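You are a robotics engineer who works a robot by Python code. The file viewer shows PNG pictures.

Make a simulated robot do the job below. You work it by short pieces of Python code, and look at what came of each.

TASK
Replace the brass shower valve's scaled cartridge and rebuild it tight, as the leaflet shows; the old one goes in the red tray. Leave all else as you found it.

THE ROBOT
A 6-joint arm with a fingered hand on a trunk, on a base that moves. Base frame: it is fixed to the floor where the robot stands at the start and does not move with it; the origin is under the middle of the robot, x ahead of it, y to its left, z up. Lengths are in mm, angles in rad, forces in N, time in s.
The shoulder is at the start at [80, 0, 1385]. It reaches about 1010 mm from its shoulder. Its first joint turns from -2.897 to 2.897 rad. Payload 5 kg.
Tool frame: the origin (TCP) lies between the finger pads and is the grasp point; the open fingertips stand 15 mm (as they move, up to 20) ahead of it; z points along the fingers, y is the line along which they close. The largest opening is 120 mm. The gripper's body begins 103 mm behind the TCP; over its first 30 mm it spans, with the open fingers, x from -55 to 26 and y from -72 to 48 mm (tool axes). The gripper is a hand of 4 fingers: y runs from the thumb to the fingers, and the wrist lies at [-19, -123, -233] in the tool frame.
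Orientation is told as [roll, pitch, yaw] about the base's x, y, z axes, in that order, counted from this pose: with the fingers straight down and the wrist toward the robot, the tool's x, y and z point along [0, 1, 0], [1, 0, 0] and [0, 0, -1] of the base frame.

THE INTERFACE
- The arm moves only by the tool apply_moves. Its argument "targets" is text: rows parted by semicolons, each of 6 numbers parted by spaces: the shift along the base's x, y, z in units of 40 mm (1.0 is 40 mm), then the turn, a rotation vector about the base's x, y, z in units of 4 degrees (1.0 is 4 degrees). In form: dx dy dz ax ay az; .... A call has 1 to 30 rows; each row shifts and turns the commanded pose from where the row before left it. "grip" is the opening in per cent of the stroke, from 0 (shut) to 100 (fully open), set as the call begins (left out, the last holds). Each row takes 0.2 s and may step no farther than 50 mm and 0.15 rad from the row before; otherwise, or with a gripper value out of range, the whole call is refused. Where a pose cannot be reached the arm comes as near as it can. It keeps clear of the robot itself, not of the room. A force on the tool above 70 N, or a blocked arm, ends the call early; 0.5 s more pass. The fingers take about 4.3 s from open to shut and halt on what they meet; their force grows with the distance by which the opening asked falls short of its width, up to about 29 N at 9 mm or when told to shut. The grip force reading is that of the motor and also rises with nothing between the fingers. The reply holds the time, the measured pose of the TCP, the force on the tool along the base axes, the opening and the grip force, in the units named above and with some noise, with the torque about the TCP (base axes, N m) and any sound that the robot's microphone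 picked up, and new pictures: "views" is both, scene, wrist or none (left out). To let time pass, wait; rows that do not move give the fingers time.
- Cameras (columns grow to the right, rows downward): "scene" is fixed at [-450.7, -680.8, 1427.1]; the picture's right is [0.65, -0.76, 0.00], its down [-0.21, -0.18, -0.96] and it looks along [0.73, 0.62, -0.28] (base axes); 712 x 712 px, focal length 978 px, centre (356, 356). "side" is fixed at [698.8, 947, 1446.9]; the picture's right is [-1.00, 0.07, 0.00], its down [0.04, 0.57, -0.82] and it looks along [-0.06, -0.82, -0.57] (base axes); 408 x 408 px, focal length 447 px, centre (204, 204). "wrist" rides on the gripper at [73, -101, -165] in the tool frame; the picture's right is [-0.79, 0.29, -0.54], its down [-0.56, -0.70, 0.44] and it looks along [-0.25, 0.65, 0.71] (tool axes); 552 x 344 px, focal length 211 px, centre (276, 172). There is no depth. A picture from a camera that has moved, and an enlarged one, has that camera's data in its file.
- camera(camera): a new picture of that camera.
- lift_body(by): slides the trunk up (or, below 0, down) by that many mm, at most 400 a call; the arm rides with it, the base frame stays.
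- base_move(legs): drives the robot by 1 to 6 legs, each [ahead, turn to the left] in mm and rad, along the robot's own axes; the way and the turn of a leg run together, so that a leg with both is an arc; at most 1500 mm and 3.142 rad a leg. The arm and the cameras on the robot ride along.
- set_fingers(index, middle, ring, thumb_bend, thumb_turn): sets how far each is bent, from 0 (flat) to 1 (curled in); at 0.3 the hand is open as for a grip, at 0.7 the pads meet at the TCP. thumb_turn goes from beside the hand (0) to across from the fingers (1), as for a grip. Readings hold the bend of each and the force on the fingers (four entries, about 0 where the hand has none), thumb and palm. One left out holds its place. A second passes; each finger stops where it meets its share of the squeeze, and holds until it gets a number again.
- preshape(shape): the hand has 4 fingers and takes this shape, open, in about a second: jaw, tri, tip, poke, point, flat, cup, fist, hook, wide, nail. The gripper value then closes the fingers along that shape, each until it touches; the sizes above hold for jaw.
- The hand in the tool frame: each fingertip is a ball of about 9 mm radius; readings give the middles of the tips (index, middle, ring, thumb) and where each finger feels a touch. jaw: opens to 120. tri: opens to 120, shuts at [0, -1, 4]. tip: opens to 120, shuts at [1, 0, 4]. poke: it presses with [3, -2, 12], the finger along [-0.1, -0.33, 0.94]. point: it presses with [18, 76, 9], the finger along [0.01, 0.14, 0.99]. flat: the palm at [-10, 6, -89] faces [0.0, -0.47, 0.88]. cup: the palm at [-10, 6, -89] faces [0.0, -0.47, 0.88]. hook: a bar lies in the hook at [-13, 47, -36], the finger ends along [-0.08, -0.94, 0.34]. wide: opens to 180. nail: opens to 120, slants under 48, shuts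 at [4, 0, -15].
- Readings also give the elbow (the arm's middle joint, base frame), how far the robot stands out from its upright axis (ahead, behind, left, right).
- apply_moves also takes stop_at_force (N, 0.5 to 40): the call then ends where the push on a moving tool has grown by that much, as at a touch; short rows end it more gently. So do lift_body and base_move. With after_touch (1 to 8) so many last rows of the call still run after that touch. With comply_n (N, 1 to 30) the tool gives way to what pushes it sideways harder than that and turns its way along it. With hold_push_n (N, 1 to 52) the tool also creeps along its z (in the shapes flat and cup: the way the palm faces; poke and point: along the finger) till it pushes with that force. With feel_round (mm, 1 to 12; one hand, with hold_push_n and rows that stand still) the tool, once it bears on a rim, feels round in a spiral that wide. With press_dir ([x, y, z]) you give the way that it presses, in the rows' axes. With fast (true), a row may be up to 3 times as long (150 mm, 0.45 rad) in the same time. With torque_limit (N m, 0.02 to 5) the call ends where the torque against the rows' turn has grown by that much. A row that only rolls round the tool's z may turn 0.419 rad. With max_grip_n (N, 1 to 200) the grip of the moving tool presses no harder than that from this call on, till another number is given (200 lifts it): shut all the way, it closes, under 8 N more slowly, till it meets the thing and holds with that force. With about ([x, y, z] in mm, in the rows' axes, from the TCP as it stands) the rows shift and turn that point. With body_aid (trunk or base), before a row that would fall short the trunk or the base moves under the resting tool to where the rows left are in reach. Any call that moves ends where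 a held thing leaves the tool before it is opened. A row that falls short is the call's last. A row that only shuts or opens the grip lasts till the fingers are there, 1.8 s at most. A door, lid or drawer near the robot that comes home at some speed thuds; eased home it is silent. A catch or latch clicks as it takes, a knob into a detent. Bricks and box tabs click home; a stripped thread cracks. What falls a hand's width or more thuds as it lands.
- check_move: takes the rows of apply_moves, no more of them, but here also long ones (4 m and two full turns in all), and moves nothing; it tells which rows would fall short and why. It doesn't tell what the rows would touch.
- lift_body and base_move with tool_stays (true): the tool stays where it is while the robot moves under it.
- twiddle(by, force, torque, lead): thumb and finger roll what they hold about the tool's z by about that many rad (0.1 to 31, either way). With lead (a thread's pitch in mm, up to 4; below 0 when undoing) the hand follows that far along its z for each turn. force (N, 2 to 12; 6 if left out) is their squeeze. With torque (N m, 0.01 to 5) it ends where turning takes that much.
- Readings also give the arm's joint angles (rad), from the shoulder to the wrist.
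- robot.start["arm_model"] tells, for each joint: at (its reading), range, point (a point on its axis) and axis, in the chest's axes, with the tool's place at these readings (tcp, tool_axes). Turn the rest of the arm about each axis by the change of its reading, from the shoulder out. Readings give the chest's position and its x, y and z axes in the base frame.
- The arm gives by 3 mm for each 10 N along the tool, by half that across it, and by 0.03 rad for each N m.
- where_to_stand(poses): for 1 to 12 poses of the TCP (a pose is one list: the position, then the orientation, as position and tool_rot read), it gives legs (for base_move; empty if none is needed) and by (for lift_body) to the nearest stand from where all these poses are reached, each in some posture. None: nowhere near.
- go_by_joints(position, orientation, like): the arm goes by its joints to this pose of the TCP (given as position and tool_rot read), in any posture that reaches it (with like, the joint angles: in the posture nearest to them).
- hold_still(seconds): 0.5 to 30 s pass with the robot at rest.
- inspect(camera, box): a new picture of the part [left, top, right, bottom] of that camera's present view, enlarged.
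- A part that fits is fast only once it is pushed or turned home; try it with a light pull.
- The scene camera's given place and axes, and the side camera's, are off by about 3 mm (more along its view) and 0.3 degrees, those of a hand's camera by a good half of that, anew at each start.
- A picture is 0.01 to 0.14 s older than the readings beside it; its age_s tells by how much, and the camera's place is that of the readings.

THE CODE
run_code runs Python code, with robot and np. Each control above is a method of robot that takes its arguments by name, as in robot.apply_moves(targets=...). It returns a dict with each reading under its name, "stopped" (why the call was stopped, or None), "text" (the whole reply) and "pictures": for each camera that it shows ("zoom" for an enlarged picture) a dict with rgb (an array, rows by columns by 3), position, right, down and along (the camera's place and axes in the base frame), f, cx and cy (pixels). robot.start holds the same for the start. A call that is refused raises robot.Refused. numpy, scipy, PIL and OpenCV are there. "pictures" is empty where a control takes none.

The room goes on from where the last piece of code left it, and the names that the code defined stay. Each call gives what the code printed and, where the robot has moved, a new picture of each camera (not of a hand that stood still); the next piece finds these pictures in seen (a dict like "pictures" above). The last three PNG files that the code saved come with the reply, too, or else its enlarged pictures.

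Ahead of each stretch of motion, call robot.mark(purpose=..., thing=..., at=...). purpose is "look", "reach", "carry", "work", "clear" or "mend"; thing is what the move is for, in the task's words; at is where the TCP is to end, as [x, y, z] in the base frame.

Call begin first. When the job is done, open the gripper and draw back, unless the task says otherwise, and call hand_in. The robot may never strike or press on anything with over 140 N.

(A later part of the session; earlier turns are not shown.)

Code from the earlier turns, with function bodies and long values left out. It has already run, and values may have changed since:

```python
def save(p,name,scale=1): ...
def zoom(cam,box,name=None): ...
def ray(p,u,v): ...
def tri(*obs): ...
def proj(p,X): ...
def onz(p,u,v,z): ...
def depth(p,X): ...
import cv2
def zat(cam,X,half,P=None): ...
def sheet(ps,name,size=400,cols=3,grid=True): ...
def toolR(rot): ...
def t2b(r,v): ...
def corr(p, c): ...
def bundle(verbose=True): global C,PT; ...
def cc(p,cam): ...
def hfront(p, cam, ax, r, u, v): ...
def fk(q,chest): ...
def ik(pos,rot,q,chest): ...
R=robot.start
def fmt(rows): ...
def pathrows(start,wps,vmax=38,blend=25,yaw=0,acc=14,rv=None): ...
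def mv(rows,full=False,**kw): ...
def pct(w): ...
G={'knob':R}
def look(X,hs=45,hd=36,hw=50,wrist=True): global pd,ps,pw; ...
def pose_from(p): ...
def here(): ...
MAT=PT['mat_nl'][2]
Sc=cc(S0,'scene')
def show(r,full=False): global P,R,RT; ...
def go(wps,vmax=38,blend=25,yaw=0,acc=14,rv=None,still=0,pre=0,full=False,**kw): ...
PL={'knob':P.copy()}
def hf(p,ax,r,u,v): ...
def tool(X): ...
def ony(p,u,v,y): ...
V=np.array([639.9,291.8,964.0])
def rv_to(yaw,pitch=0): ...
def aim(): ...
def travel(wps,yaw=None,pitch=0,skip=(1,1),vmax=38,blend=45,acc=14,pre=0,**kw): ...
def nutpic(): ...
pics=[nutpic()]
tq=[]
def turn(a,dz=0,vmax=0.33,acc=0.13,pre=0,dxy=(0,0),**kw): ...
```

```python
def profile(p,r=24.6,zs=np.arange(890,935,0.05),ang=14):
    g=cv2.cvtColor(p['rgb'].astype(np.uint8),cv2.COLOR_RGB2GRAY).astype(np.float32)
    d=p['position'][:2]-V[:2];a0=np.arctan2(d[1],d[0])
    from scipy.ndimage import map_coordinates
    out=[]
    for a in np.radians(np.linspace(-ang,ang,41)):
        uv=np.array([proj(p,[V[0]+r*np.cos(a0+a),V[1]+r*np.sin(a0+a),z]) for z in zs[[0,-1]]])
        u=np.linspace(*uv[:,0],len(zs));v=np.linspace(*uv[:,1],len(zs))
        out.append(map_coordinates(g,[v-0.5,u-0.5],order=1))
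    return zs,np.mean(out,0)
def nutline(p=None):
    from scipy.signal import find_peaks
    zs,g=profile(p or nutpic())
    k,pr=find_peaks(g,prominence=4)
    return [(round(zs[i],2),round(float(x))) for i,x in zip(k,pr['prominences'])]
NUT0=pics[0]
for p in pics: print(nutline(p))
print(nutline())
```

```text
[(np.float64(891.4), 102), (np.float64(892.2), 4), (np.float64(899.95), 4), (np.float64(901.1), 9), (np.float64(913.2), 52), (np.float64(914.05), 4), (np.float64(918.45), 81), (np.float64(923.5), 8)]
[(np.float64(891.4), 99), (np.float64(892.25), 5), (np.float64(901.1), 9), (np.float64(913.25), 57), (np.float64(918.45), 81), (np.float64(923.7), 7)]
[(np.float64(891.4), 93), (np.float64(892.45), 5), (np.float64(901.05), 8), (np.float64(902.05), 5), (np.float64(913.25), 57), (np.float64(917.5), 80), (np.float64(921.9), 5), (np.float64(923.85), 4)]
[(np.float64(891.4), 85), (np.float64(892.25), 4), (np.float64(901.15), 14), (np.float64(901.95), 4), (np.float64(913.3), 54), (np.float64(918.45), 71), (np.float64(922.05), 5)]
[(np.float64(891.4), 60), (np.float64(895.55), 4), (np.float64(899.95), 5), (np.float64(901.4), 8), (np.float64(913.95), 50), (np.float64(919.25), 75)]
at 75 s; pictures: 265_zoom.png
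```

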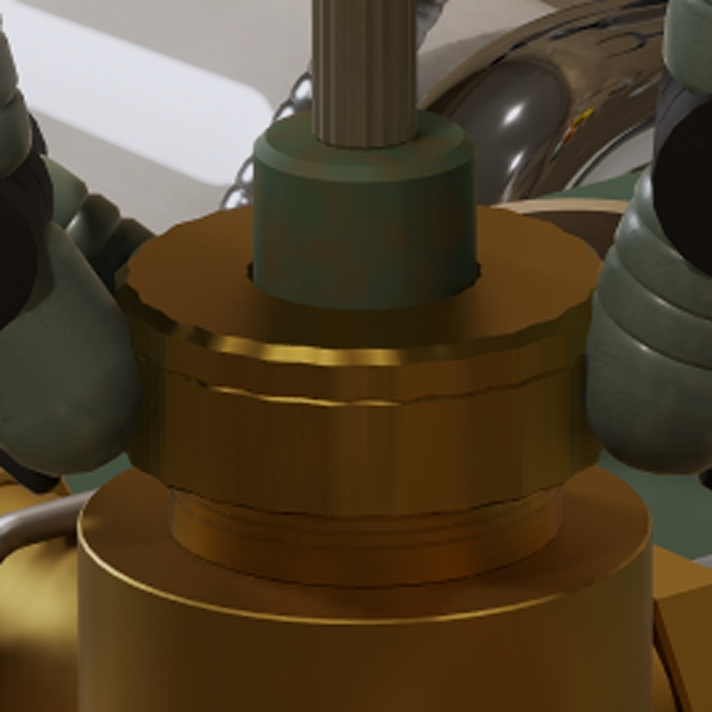

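```python
def nutz(guess):
    c=[(z,p) for z,p in nutline() if p>20 and z>905]
    zs=[z for z,p in c]
    return float(zs[0]) if zs else None
YLO,YHI=-1.15,2.27
NZ=913.95;ANG=3.05
def undo_stroke():
    global NZ,ANG
    A=aim()
    zt=NZ+1.6
    turn(YLO-R['tool_rot'][2],dz=zt-A[2],dxy=(V[0]-A[0],V[1]-A[1]),vmax=0.4,acc=0.17,pre=1,grip=pct(52))
    mv([[0,0,0]],grip=0,max_grip_n=12)
    turn(YHI-YLO,dz=0.82+1.2,vmax=0.36,acc=0.15,torque_limit=0.5)
    z=nutz(NZ);ANG+=YHI-YLO
    print('== nut line',z,'rise',z-NZ,'turns',ANG/2/np.pi)
    ok=abs(z-NZ-0.82)<0.3 and R['stopped'] is None and 'heard' not in R
    NZ=z
    return ok
robot.mark(purpose='work',thing='brass nut',at=[639.9,291.8,920])
for i in range(2):
    if not undo_stroke(): break
```

```text
t 79.4 TCP [638.9 292.4 915.1] rv [ 0.007 -0.002 -1.146] read [639.7, 292.4, 915.4] F [0.5, 0.7, 0.0] T [0.02, 0.02, 0.02] w 51.8 gf 0.0 stopped None
   tips [[11.9, 35.2, 5.5], [-11.3, 34.0, 5.8], [-33.0, -8.6, -65.8], [0.0, -36.2, 2.8]] ff [0.0, 0.0, 0.1, 0.1, 0.1, 0.1]
t 80.7 TCP [638.7 292.3 914.9] rv [ 0.004 -0.001 -1.142] read [639.5, 292.2, 915.2] F [-0.21, -0.6, 0.06] T [-0.02, -0.01, -0.07] w 42.2 gf 12.1 stopped None
   tips [[11.9, 29.2, 4.4], [-10.3, 29.0, 5.0], [-33.7, -8.5, -72.3], [0.5, -30.9, 3.3]] ff [5.1, 5.4, 0.1, 0.0, 10.9, 0.0]
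    {'touch': [[10.0, 22.5, 5.6], [-8.1, 23.7, 5.1], None, [-0.8, -23.8, 2.7]]}
t 83.8 TCP [641.4 291.2 915.7] rv [-0.005 -0.     2.276] read [640.9, 292.1, 916.4] F [3.3, -1.1, -1.9] T [-0.04, 0.02, -0.02] w 41.2 gf 13.1 stopped None
   tips [[10.8, 28.8, 4.3], [-10.3, 29.0, 5.0], [-33.1, -6.2, -78.6], [0.5, -31.4, 3.8]] ff [4.3, 5.2, 0.0, 0.1, 11.7, 0.0]
    {'touch': [[8.7, 21.6, 4.5], [-7.8, 22.8, 5.1], None, [-0.1, -23.8, 3.2]]}
== nut line 914.75 rise 0.7999999999999545 turns 1.0297324818045628
t 88.0 TCP [639.8 293.2 915.9] rv [ 0.003 -0.002 -1.151] read [640.7, 291.8, 916.4] F [-0.5, -0.2, 0.3] T [0.03, -0.02, 0.03] w 51.4 gf 0.0 stopped None
   tips [[10.9, 34.7, 5.1], [-11.6, 34.4, 4.9], [-32.6, -7.9, -66.3], [0.7, -36.3, 2.6]] ff [0.0, 0.0, 0.1, 0.1, 0.0, 0.1]
t 89.3 TCP [639.9 291.9 915.3] rv [-0.     0.001 -1.149] read [641.0, 291.8, 916.0] F [0.13, -0.29, 0.09] T [0.03, 0.01, -0.02] w 42.3 gf 11.8 stopped None
   tips [[10.8, 28.8, 5.1], [-10.5, 29.8, 5.3], [-33.4, -8.2, -72.2], [-0.1, -32.7, 2.8]] ff [5.8, 6.5, 0.0, 0.0, 11.4, 0.0]
    {'touch': [[9.0, 21.8, 4.9], [-7.8, 22.9, 5.5], None, [0.3, -23.9, 1.6]]}
t 92.4 TCP [640.6 291.6 917.5] rv [-0.007 -0.013  2.269] read [640.8, 291.5, 917.6] F [-3.1, -0.7, 0.0] T [0.0, 0.03, -0.03] w 41.6 gf 11.8 stopped None
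   tips [[10.9, 28.7, 4.2], [-10.5, 29.8, 5.3], [-32.6, -3.9, -77.2], [-0.1, -32.7, 2.8]] ff [6.1, 6.2, 0.0, 0.0, 10.6, 0.0]
    {'touch': [[8.7, 23.2, 3.9], [-8.4, 23.0, 5.1], None, [1.3, -23.6, 3.4]]}
== nut line 915.6 rise 0.8500000000000227 turns 1.574042387178845
at 92 s; pictures: scene, wrist, side, 277_zoom.png, 289_zoom.png
```

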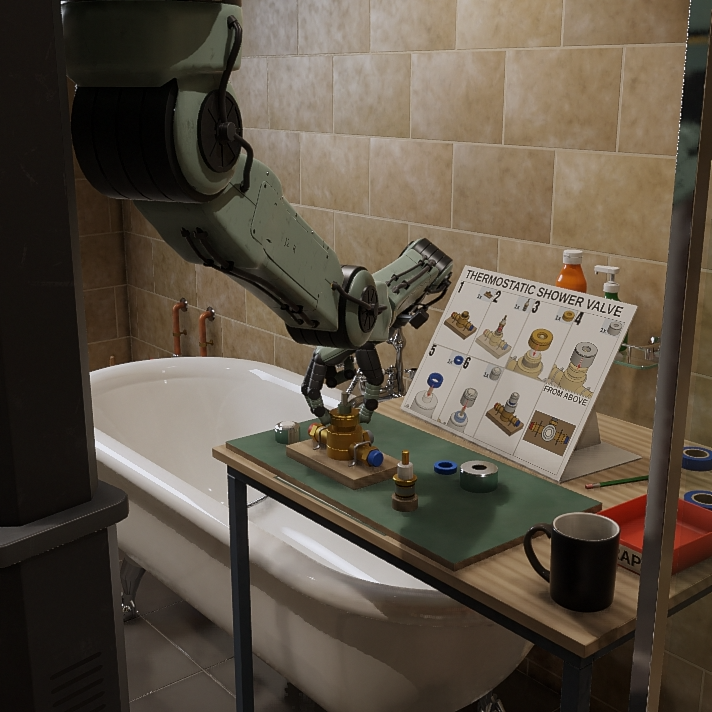

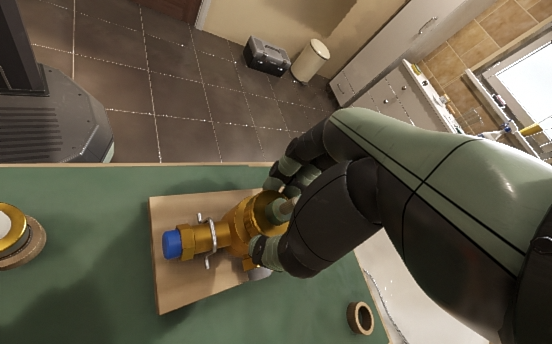

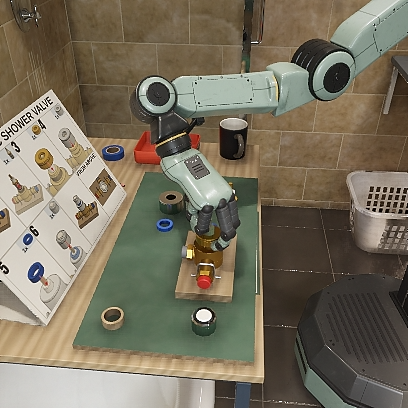

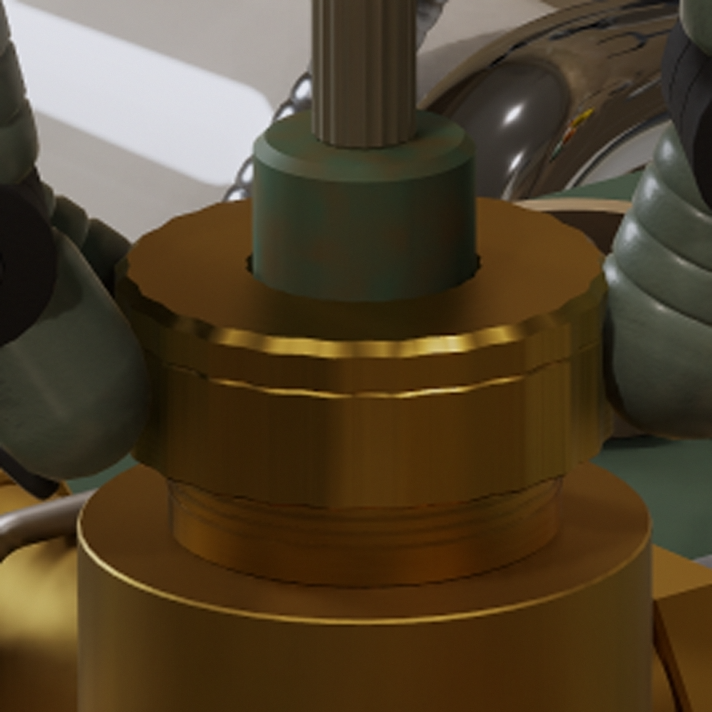

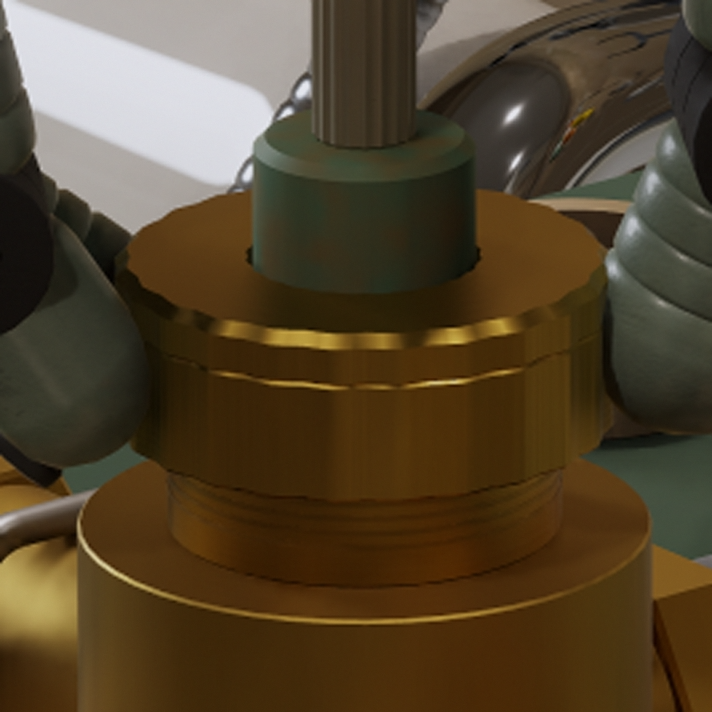

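```python
def undo_stroke():
    global NZ,ANG
    A=aim()
    zt=NZ+1.4
    turn(YLO-R['tool_rot'][2],dz=zt-A[2],dxy=(0.5*(V[0]-A[0]),0.5*(V[1]-A[1])),vmax=0.4,acc=0.17,pre=1,grip=pct(52))
    mv([[0,0,0]],grip=0,max_grip_n=15)
    turn(YHI-YLO,dz=0.82+2.0,vmax=0.36,acc=0.15,torque_limit=0.5)
    z=nutz(NZ);ANG+=YHI-YLO
    print('== nut line',z,'rise',z-NZ,'turns',ANG/2/np.pi)
    ok=abs(z-NZ-0.82)<0.2 and R['stopped'] is None and 'heard' not in R
    NZ=z
    return ok
for i in range(3):
    if not undo_stroke(): break
```

```text
t 96.5 TCP [639.2 294.1 915.6] rv [ 0.002 -0.003 -1.15 ] read [640.4, 291.7, 915.9] F [-0.6, 0.7, -0.3] T [0.0, 0.02, -0.04] w 52.1 gf 0.0 stopped None
   tips [[10.6, 34.5, 5.0], [-11.2, 35.4, 4.1], [-33.1, -7.8, -64.5], [-0.5, -37.0, 3.0]] ff [0.1, 0.0, 0.0, 0.1, 0.1, 0.1]
t 97.8 TCP [639.2 294.1 915.7] rv [-0.    -0.001 -1.146] read [640.3, 291.8, 916.1] F [0.33, -0.27, 0.27] T [0.02, 0.02, -0.03] w 40.9 gf 15.1 stopped None
   tips [[11.3, 29.3, 4.9], [-11.4, 28.2, 3.7], [-33.5, -8.2, -72.8], [-0.1, -32.1, 3.5]] ff [7.3, 6.2, 0.0, 0.0, 13.3, 0.0]
    {'touch': [[8.9, 22.8, 4.5], [-8.6, 22.8, 3.4], None, [0.0, -23.9, 3.0]]}
t 101.1 TCP [642.4 291.6 917.4] rv [-0.     0.004  2.275] read [640.0, 291.1, 916.8] F [-0.4, -0.7, -3.0] T [0.03, 0.0, -0.03] w 40.9 gf 14.9 stopped None
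   tips [[11.4, 28.9, 4.2], [-11.4, 28.2, 3.7], [-33.0, -4.1, -77.7], [0.9, -31.6, 2.6]] ff [7.8, 6.1, 0.1, 0.0, 13.3, 0.1]
    {'touch': [[10.2, 21.6, 4.8], [-8.0, 22.6, 4.1], None, [1.0, -24.9, 2.5]]}
== nut line 916.4 rise 0.7999999999999545 turns 2.1183522925531273
t 105.2 TCP [638.9 292.5 916.6] rv [-0.     0.002 -1.153] read [640.2, 291.3, 917.1] F [0.3, 0.0, 0.4] T [0.0, 0.0, 0.02] w 51.6 gf 0.0 stopped None
   tips [[12.0, 34.7, 4.8], [-11.1, 35.0, 5.4], [-32.6, -8.2, -66.0], [-0.3, -36.1, 3.7]] ff [0.0, 0.0, 0.0, 0.0, 0.0, 0.1]
t 106.5 TCP [638.9 292.4 916.5] rv [-0.003  0.004 -1.15 ] read [640.2, 291.2, 916.9] F [0.47, -0.36, 0.13] T [-0.03, -0.02, 0.0] w 41.3 gf 15.1 stopped None
   tips [[12.6, 28.0, 5.4], [-11.2, 28.9, 4.4], [-32.9, -7.8, -71.6], [-0.3, -30.4, 2.5]] ff [7.4, 5.8, 0.0, 0.0, 13.4, 0.0]
    {'touch': [[10.0, 22.8, 4.7], [-7.6, 22.2, 3.9], None, [-0.2, -24.5, 3.1]]}
t 109.7 TCP [640.7 291.5 918.1] rv [0.001 0.001 2.271] read [640.2, 291.5, 919.2] F [-1.7, -0.7, -2.3] T [0.01, 0.01, -0.04] w 40.0 gf 15.0 stopped None
   tips [[12.6, 28.0, 5.4], [-11.7, 29.2, 5.1], [-33.5, -4.3, -77.8], [0.1, -32.5, 2.7]] ff [7.9, 5.7, 0.1, 0.0, 13.3, 0.0]
    {'touch': [[9.3, 22.4, 5.7], [-8.2, 23.5, 4.7], None, [0.5, -24.3, 2.6]]}
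== nut line 917.25 rise 0.8500000000000227 turns 2.662662197927409
t 113.8 TCP [640.3 291.4 917.2] rv [ 0.004 -0.002 -1.153] read [639.9, 291.6, 916.7] F [-0.4, 0.4, 0.0] T [0.0, 0.02, 0.0] w 51.8 gf 0.0 stopped None
   tips [[12.1, 35.4, 5.4], [-11.5, 35.0, 5.1], [-33.1, -6.9, -65.3], [-0.6, -35.9, 3.5]] ff [0.0, 0.0, 0.1, 0.1, 0.1, 0.0]
t 115.1 TCP [640.2 291.2 917.1] rv [ 0.002  0.001 -1.15 ] read [639.8, 291.4, 916.6] F [-0.01, -0.67, 0.24] T [0.04, 0.05, -0.05] w 40.7 gf 14.6 stopped None
   tips [[11.2, 27.9, 4.8], [-11.0, 28.0, 4.5], [-32.5, -7.8, -71.5], [0.4, -31.8, 3.5]] ff [7.5, 6.7, 0.0, 0.0, 13.9, 0.0]
    {'touch': [[9.9, 21.3, 4.0], [-8.1, 22.1, 4.3], None, [1.0, -24.7, 3.3]]}
t 118.3 TCP [640.3 291.3 920.4] rv [ 0.003 -0.002  2.272] read [640.9, 292.5, 921.7] F [-0.2, -0.1, -0.7] T [0.01, -0.03, 0.02] w 39.0 gf 15.4 stopped None
   tips [[11.0, 28.3, 4.8], [-10.8, 28.2, 4.8], [-33.5, -5.3, -78.0], [0.4, -31.8, 3.5]] ff [7.9, 7.0, 0.1, 0.0, 14.3, 0.0]
    {'touch': [[9.1, 22.6, 5.1], [-8.7, 22.7, 5.1], None, [0.6, -25.3, 2.9]]}
== nut line 920.75 rise 3.5 turns 3.206972103301691
at 118 s; pictures: scene, wrist, side, 302_zoom.png, 314_zoom.png, 326_zoom.png
```

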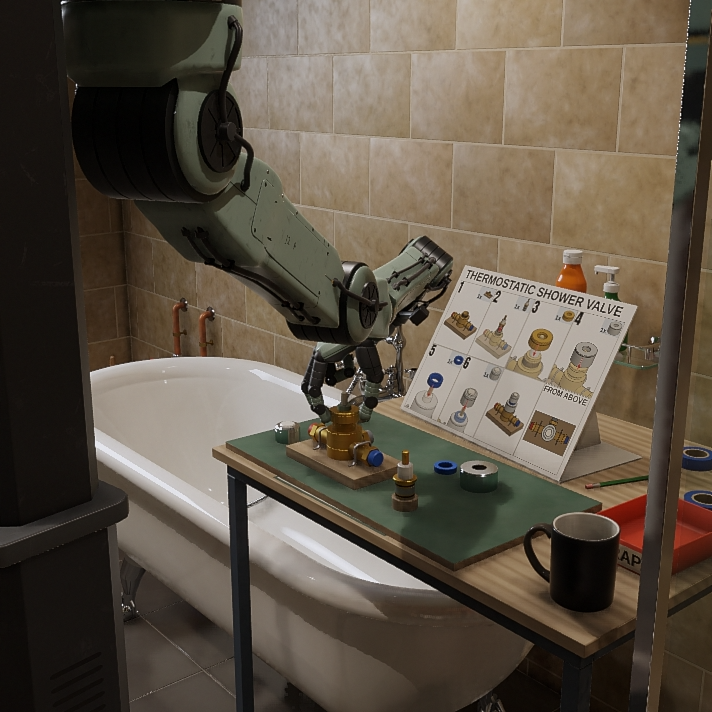

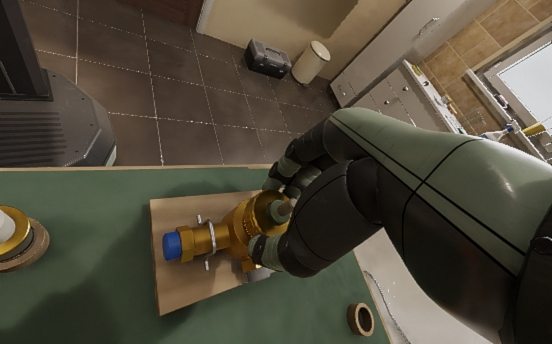

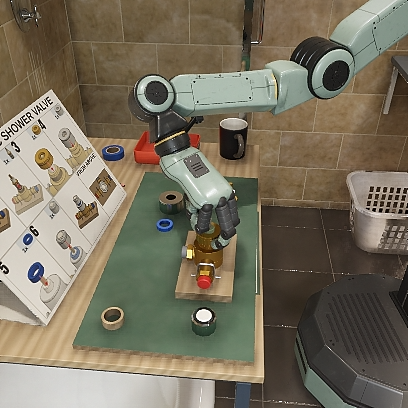

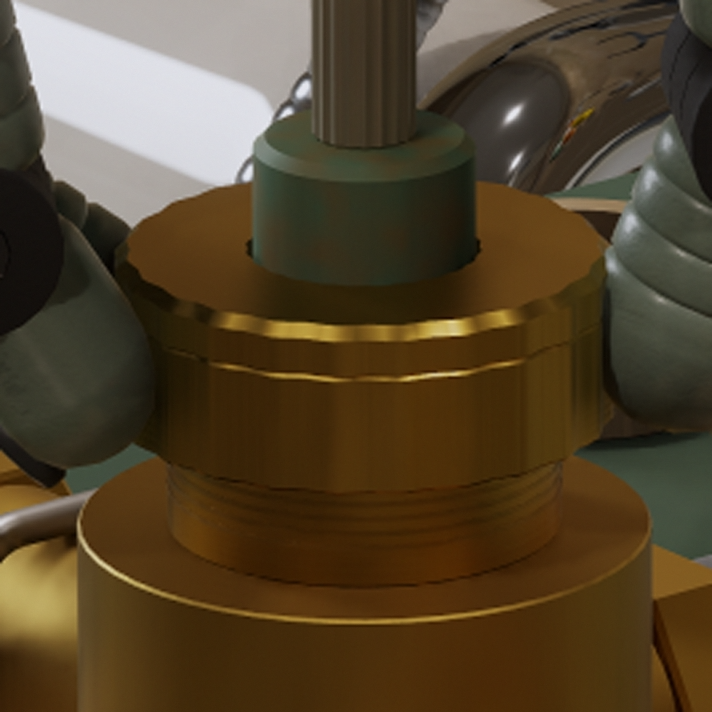

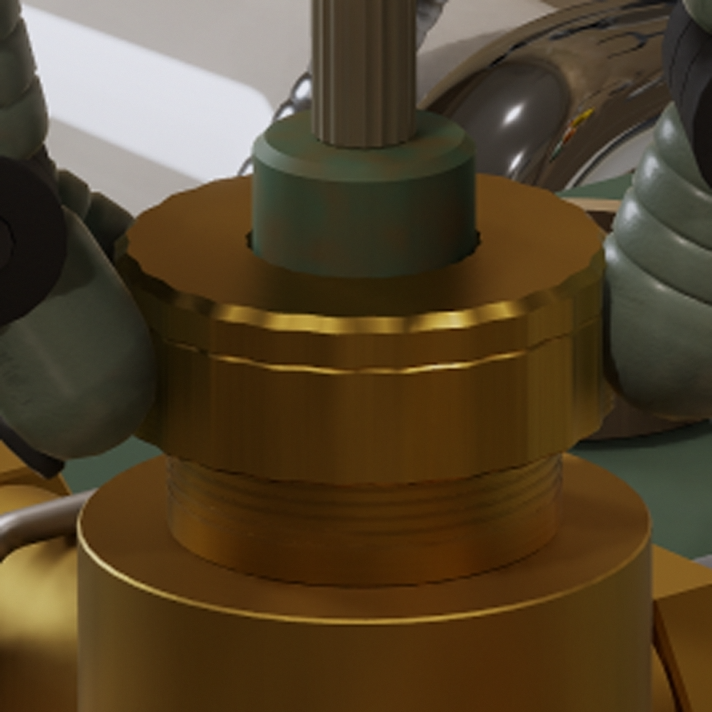

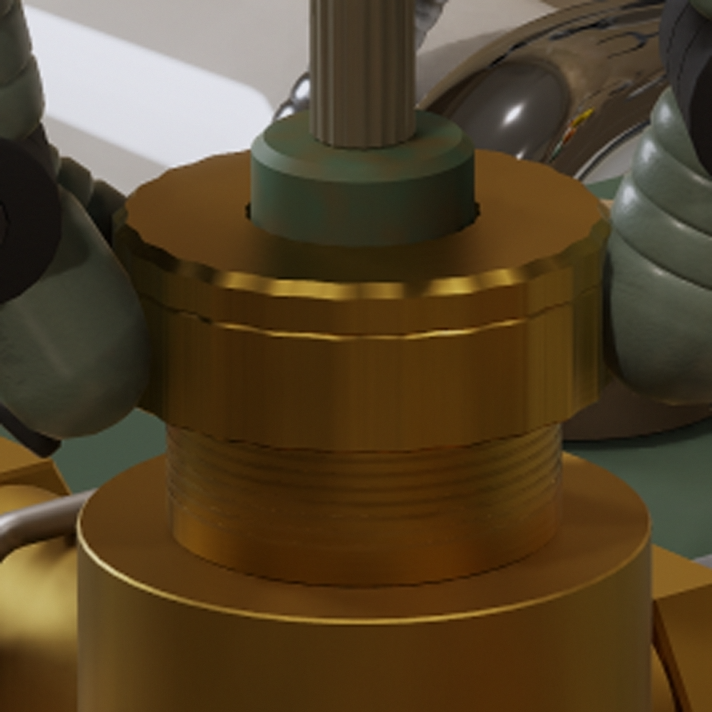

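```python
A=aim();print(A)
NOFF=A[2]-(NZ-11.5);print('nut bottom under TCP',NOFF)
robot.mark(purpose='carry',thing='brass nut',at=[768,238,MAT+NOFF])
rows=[np.array([0,0,d,0,0,0.]) for d in (3,5,7)]
B=A+[0,0,15]
r2=pathrows(B,[[B[0],B[1],992],[768,238,985],[768,238,MAT+NOFF+5]],blend=20,vmax=24,acc=14)
n=len(r2);w=np.ones(n);w[0]=0.4;w[1]=0.8;w[-3:]=[0.7,0.3,0];w/=w.sum()
rv=rv_to(0.5)
for r,k in zip(r2,w): r[3:]=rv*k
rows+=r2
print(n,w.max()*np.linalg.norm(rv));c=robot.check_move(targets=fmt(rows))['text'];print(c)
if c.startswith('every row'):
    show(robot.apply_moves(targets=fmt(rows)))
    look([768,238,845],36,30)
```

```text
[640.094 291.641 921.406]
nut bottom under TCP 12.155729851560295
15 0.14521144300660413
every row is in reach
fingertips at the last pose, as now bent (base frame): [[787.0, 261.0, 843.0], [798.0, 242.0, 843.0], [780.0, 207.0, 926.0], [740.0, 223.0, 845.0]]
t 122.4 TCP [765.5 236.3 848.7] rv [0.002 0.007 0.497] read [766.5, 237.2, 847.6] F [0.2, 0.1, -1.1] T [0.0, -0.01, 0.0] w 39.0 gf 15.1 stopped None
   tips [[11.5, 27.7, 5.1], [-11.6, 27.9, 5.1], [-33.5, -5.3, -78.0], [0.4, -31.8, 3.5]] ff [7.5, 6.1, 0.0, 0.0, 14.1, 0.0]
    {'touch': [[10.0, 21.6, 4.8], [-8.6, 22.5, 4.4], None, [0.5, -25.3, 2.7]]}
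at 122 s; pictures: scene, wrist, side, a.png, b.png, c.png
```

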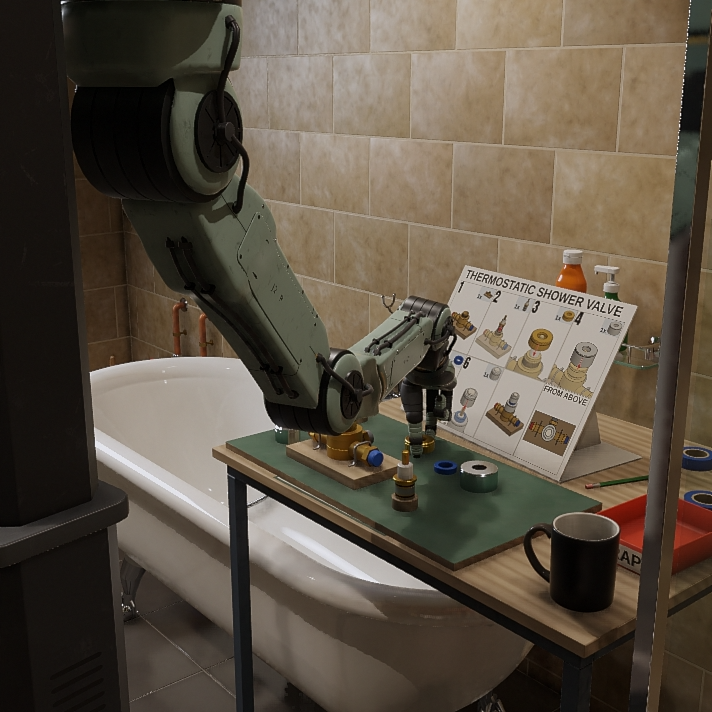

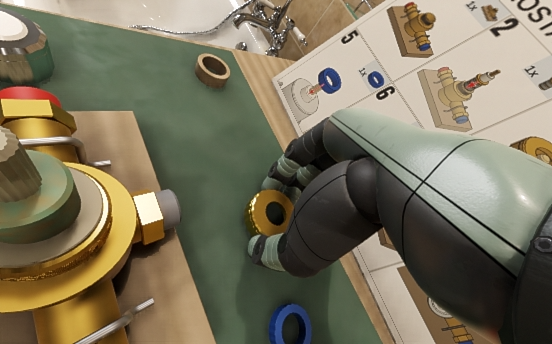

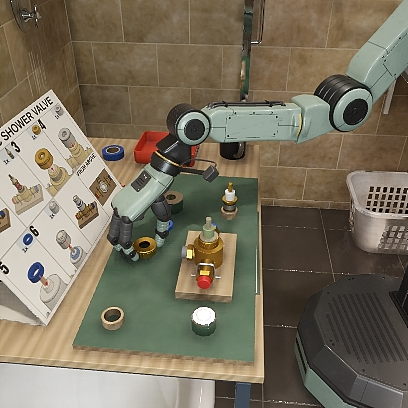

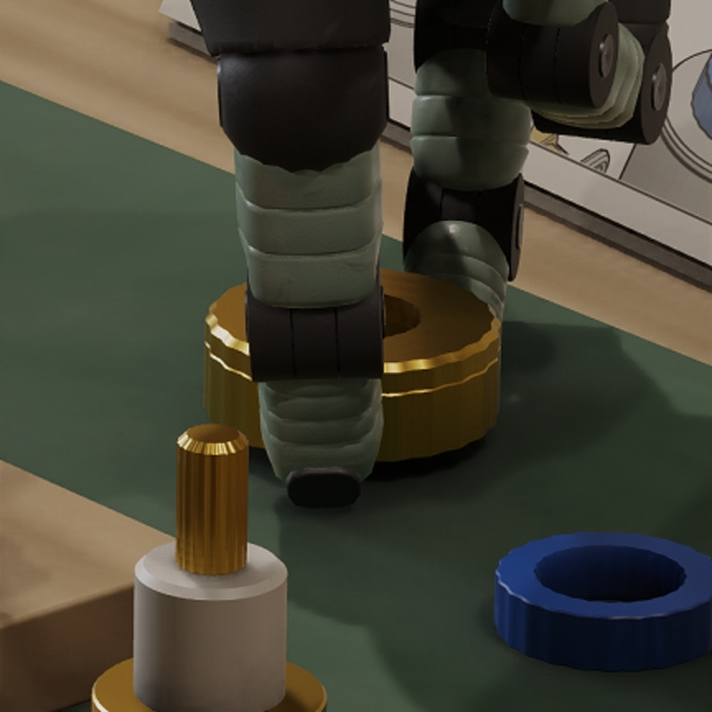

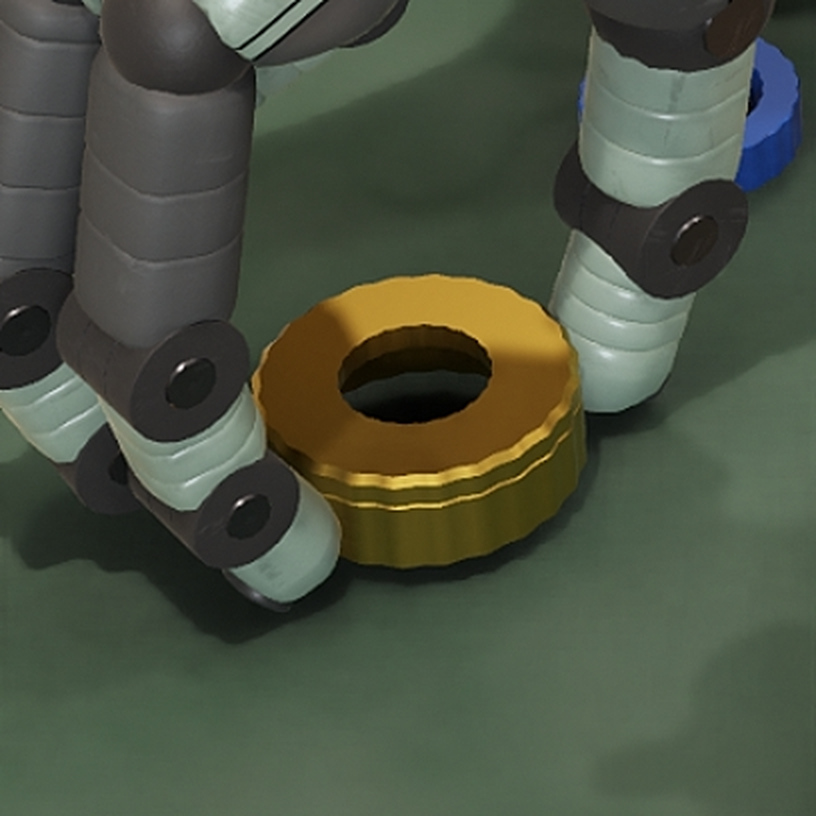

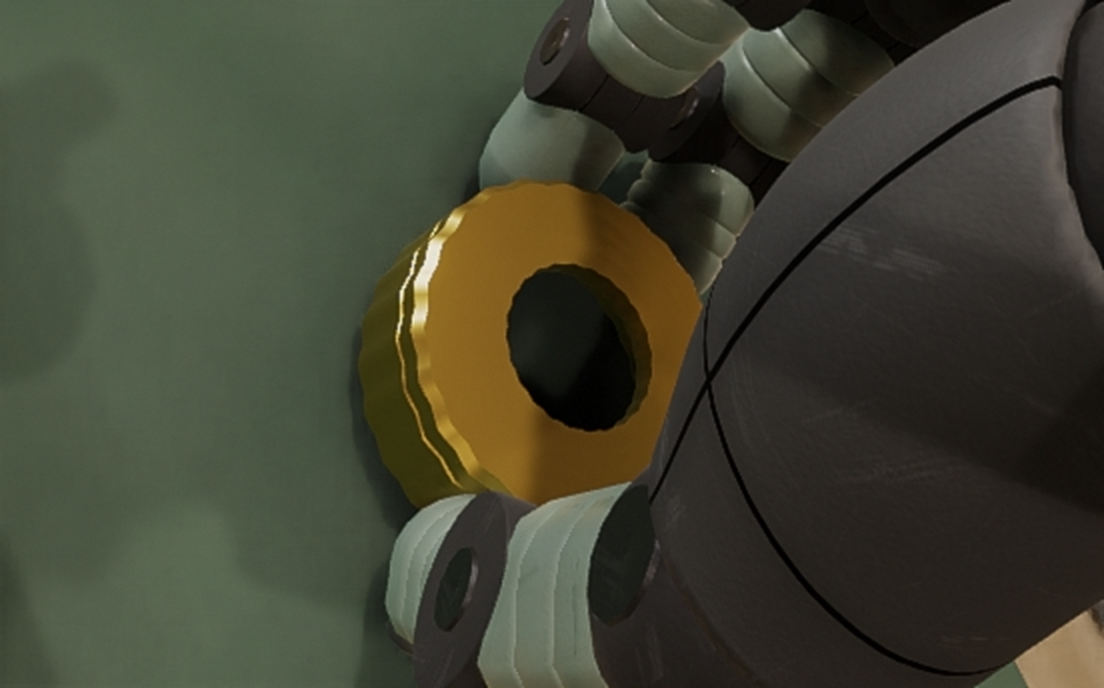

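```python
mv([[0,0,-1.2]]*4,stop_at_force=3)
robot.mark(purpose='clear',thing='brass nut',at=[767,237,900])
mv([[0,0,0]],grip=pct(52))
A=aim();PL['nut']=A.copy()
ty=np.array([np.cos(0.0),np.sin(0.0)])
T=V[:2]-0.6*ty
robot.mark(purpose='reach',thing='scaled cartridge',at=[T[0],T[1],928.5])
travel([[A[0],A[1],985],[T[0],T[1],985],[T[0],T[1],928.5]],yaw=0,skip=(2,1),blend=40)
look([640,292,925],36,30)
```

```text
t 123.7 TCP [765.9 236.6 848.4] rv [0.003 0.006 0.498] read [767.0, 237.4, 847.3] F [-0.7, -0.3, 0.3] T [0.02, -0.04, 0.02] w 38.9 gf 14.8 stopped stopped in row 4: the force on the tool changed by as much as was asked; the commanded pose now lies on the row's line, as far along as the tool got
   tips [[11.5, 27.7, 5.1], [-11.6, 27.9, 5.1], [-33.5, -5.3, -78.0], [0.4, -31.8, 3.5]] ff [9.7, 6.0, 0.1, 0.0, 14.8, 0.0]
    {'touch': [[10.4, 22.0, 7.3], [-8.6, 22.3, 4.9], None, [1.5, -25.0, 2.7]]}
t 125.2 TCP [766.9 237.1 848. ] rv [0.001 0.005 0.499] read [769.2, 238.6, 847.5] F [-0.52, -0.29, 0.41] T [0.02, -0.05, -0.05] w 53.0 gf 0.1 stopped None
   tips [[11.3, 36.4, 5.0], [-11.2, 35.1, 5.2], [-32.4, -8.0, -66.6], [0.2, -35.4, 3.8]] ff [0.0, 0.4, 0.0, 0.0, 0.0, 0.0]
    {'touch': [None, [-16.8, 33.2, 14.5], None, None]}
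t 127.8 TCP [639.9 291.6 927.5] rv [-0.004  0.003 -0.002] read [640.4, 290.6, 927.5] F [0.0, 0.6, -0.3] T [-0.01, -0.02, 0.01] w 52.1 gf 0.0 stopped None
   tips [[11.3, 35.2, 5.3], [-11.2, 35.1, 5.2], [-33.4, -7.7, -65.6], [0.2, -35.4, 3.8]] ff [0.0, 0.1, 0.0, 0.0, 0.0, 0.0]
at 128 s; pictures: scene, wrist, side, a.png, b.png, c.png
```

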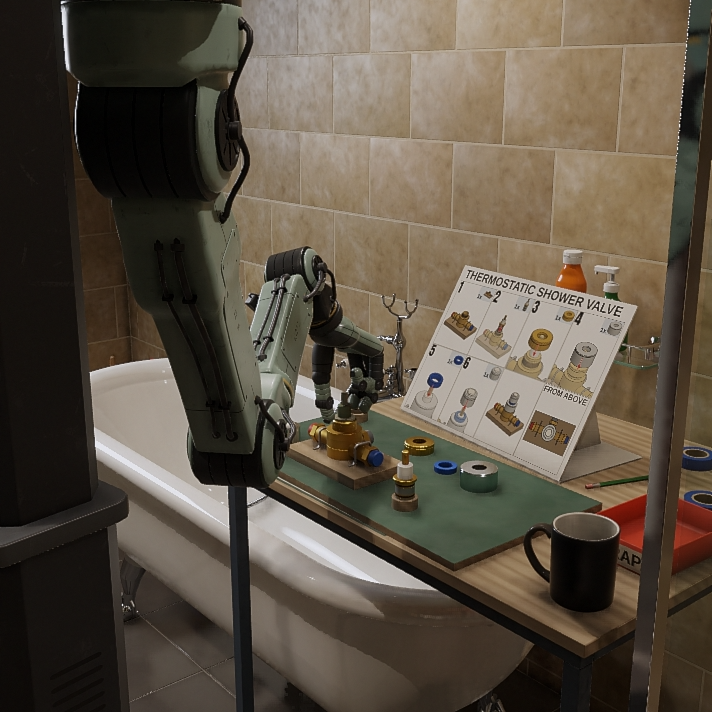

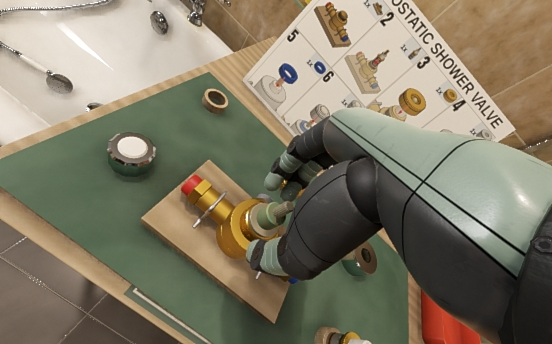

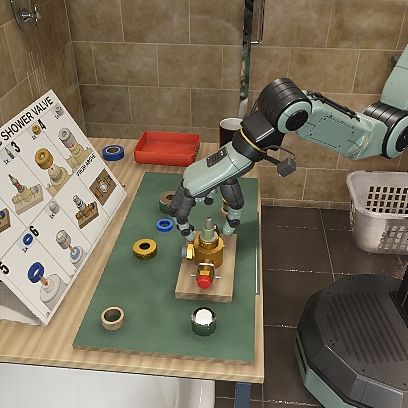

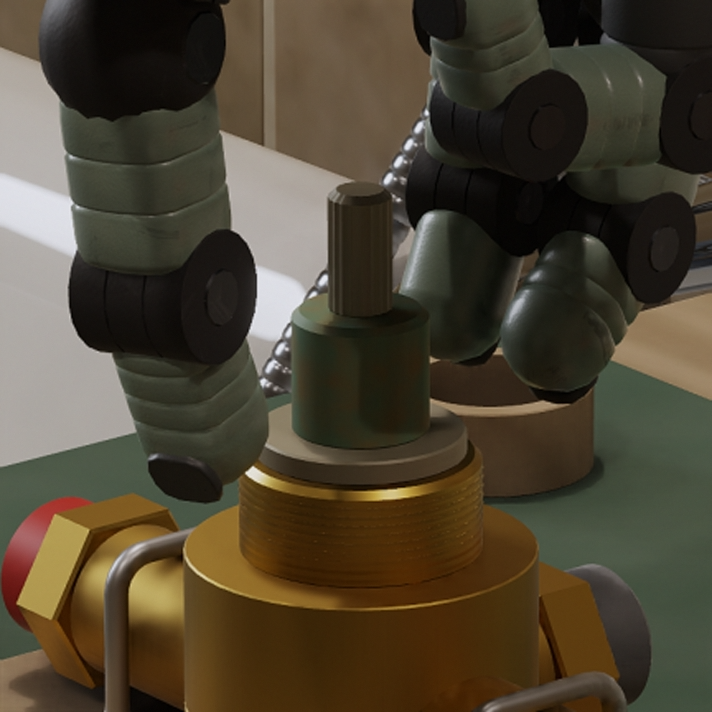

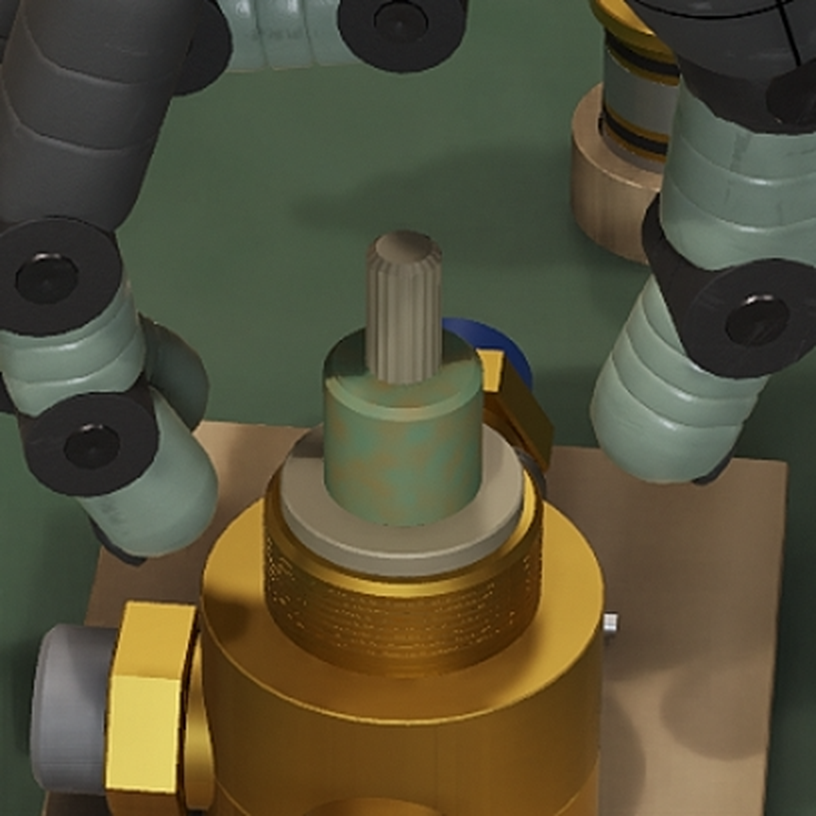

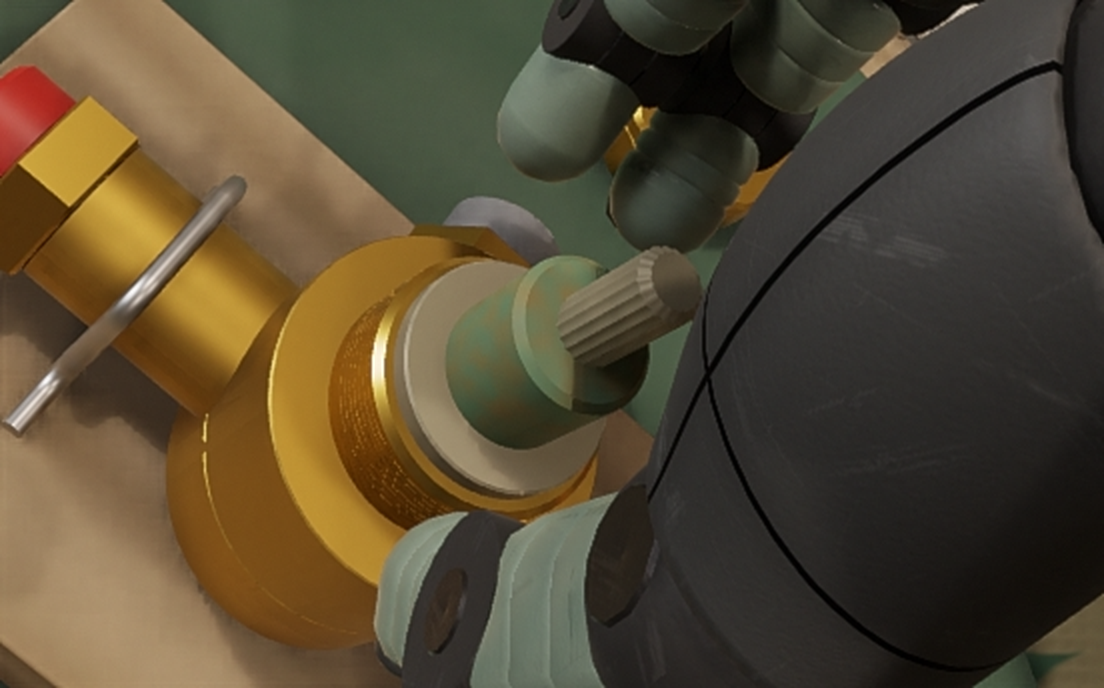

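```python
print('flange top',hf(ps,V,17,360,463),hf(pd,V,17,402,558),'neck top',hf(ps,V,18,360,489),'tip',tri((ps,359,189),(pd,404,247),(pw,672,282)))
OLD0=nutpic()
mv([[0,0,2],[0,0,0]],grip=0,max_grip_n=200)
if R['gripper_force']<25: mv([[0,0,0]]*2,grip=0)
if R['gripper_force']<25: mv([[0,0,0]]*3)
G['old']=R
robot.mark(purpose='work',thing='scaled cartridge',at=[639.5,291.8,985])
mv([[0,0,1.5]]*4+[[0,0,3]]*3,stop_at_force=38)
look([640,292,925],36,30)
```

```text
flange top 913.3 913.2 neck top 909.3 tip (array([640.042, 291.835, 953.285]), [0.07, 0.26, 0.2])
t 128.7 TCP [639.7 292.5 931.1] rv [-0.007  0.002  0.   ] read [640.7, 291.7, 930.5] F [0.7, 0.6, 0.7] T [0.01, 0.01, 0.04] w 34.1 gf 0.1 stopped None
   tips [[11.5, 24.8, 5.1], [-11.0, 25.8, 5.0], [-33.4, -7.7, -65.6], [-0.4, -28.4, 3.2]] ff [0.0, 0.0, 0.0, 0.0, 0.0, 0.1]
t 130.0 TCP [639.6 292.4 930.7] rv [-0.008  0.001  0.001] read [640.6, 291.6, 930.1] F [0.83, 0.11, 0.14] T [-0.04, -0.01, 0.0] w 11.7 gf 20.4 stopped None
   tips [[11.0, 12.1, 4.1], [-11.3, 12.5, 4.9], [-33.5, -7.9, -69.9], [-0.7, -17.7, 2.9]] ff [7.2, 10.8, 0.0, 0.1, 18.4, 0.0]
    {'touch': [[7.2, 7.2, 4.0], [-7.4, 9.1, 4.8], None, [0.0, -11.2, 3.5]]}
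t 130.9 TCP [639.6 292.4 930.7] rv [-0.008  0.001  0.001] read [640.6, 291.7, 930.1] F [-0.56, 0.11, -0.09] T [-0.02, -0.04, 0.04] w 11.1 gf 20.0 stopped None
   tips [[11.0, 12.1, 4.1], [-11.3, 12.5, 4.9], [-33.0, -5.6, -77.8], [-0.7, -17.7, 2.9]] ff [7.3, 10.9, 0.0, 0.0, 18.9, 0.0]
    {'touch': [[6.7, 7.8, 3.7], [-7.3, 9.5, 5.2], None, [-0.1, -10.2, 2.7]]}
t 132.7 TCP [640.3 291.  944.2] rv [-0.006 -0.002  0.001] read [641.5, 292.5, 945.4] F [-0.1, 0.5, -3.0] T [-0.02, -0.04, 0.01] w 9.2 gf 28.9 stopped None
   tips [[11.5, 12.4, 4.0], [-13.0, 12.5, 5.5], [-32.8, -5.6, -78.7], [0.2, -17.3, 3.1]] ff [13.9, 15.1, 0.0, 0.0, 25.7, 0.1]
    {'touch': [[6.5, 7.9, 4.6], [-8.9, 8.5, 4.8], None, [-0.6, -10.5, 3.3]]}
at 133 s; pictures: scene, wrist, side, a.png, b.png, c.png
```

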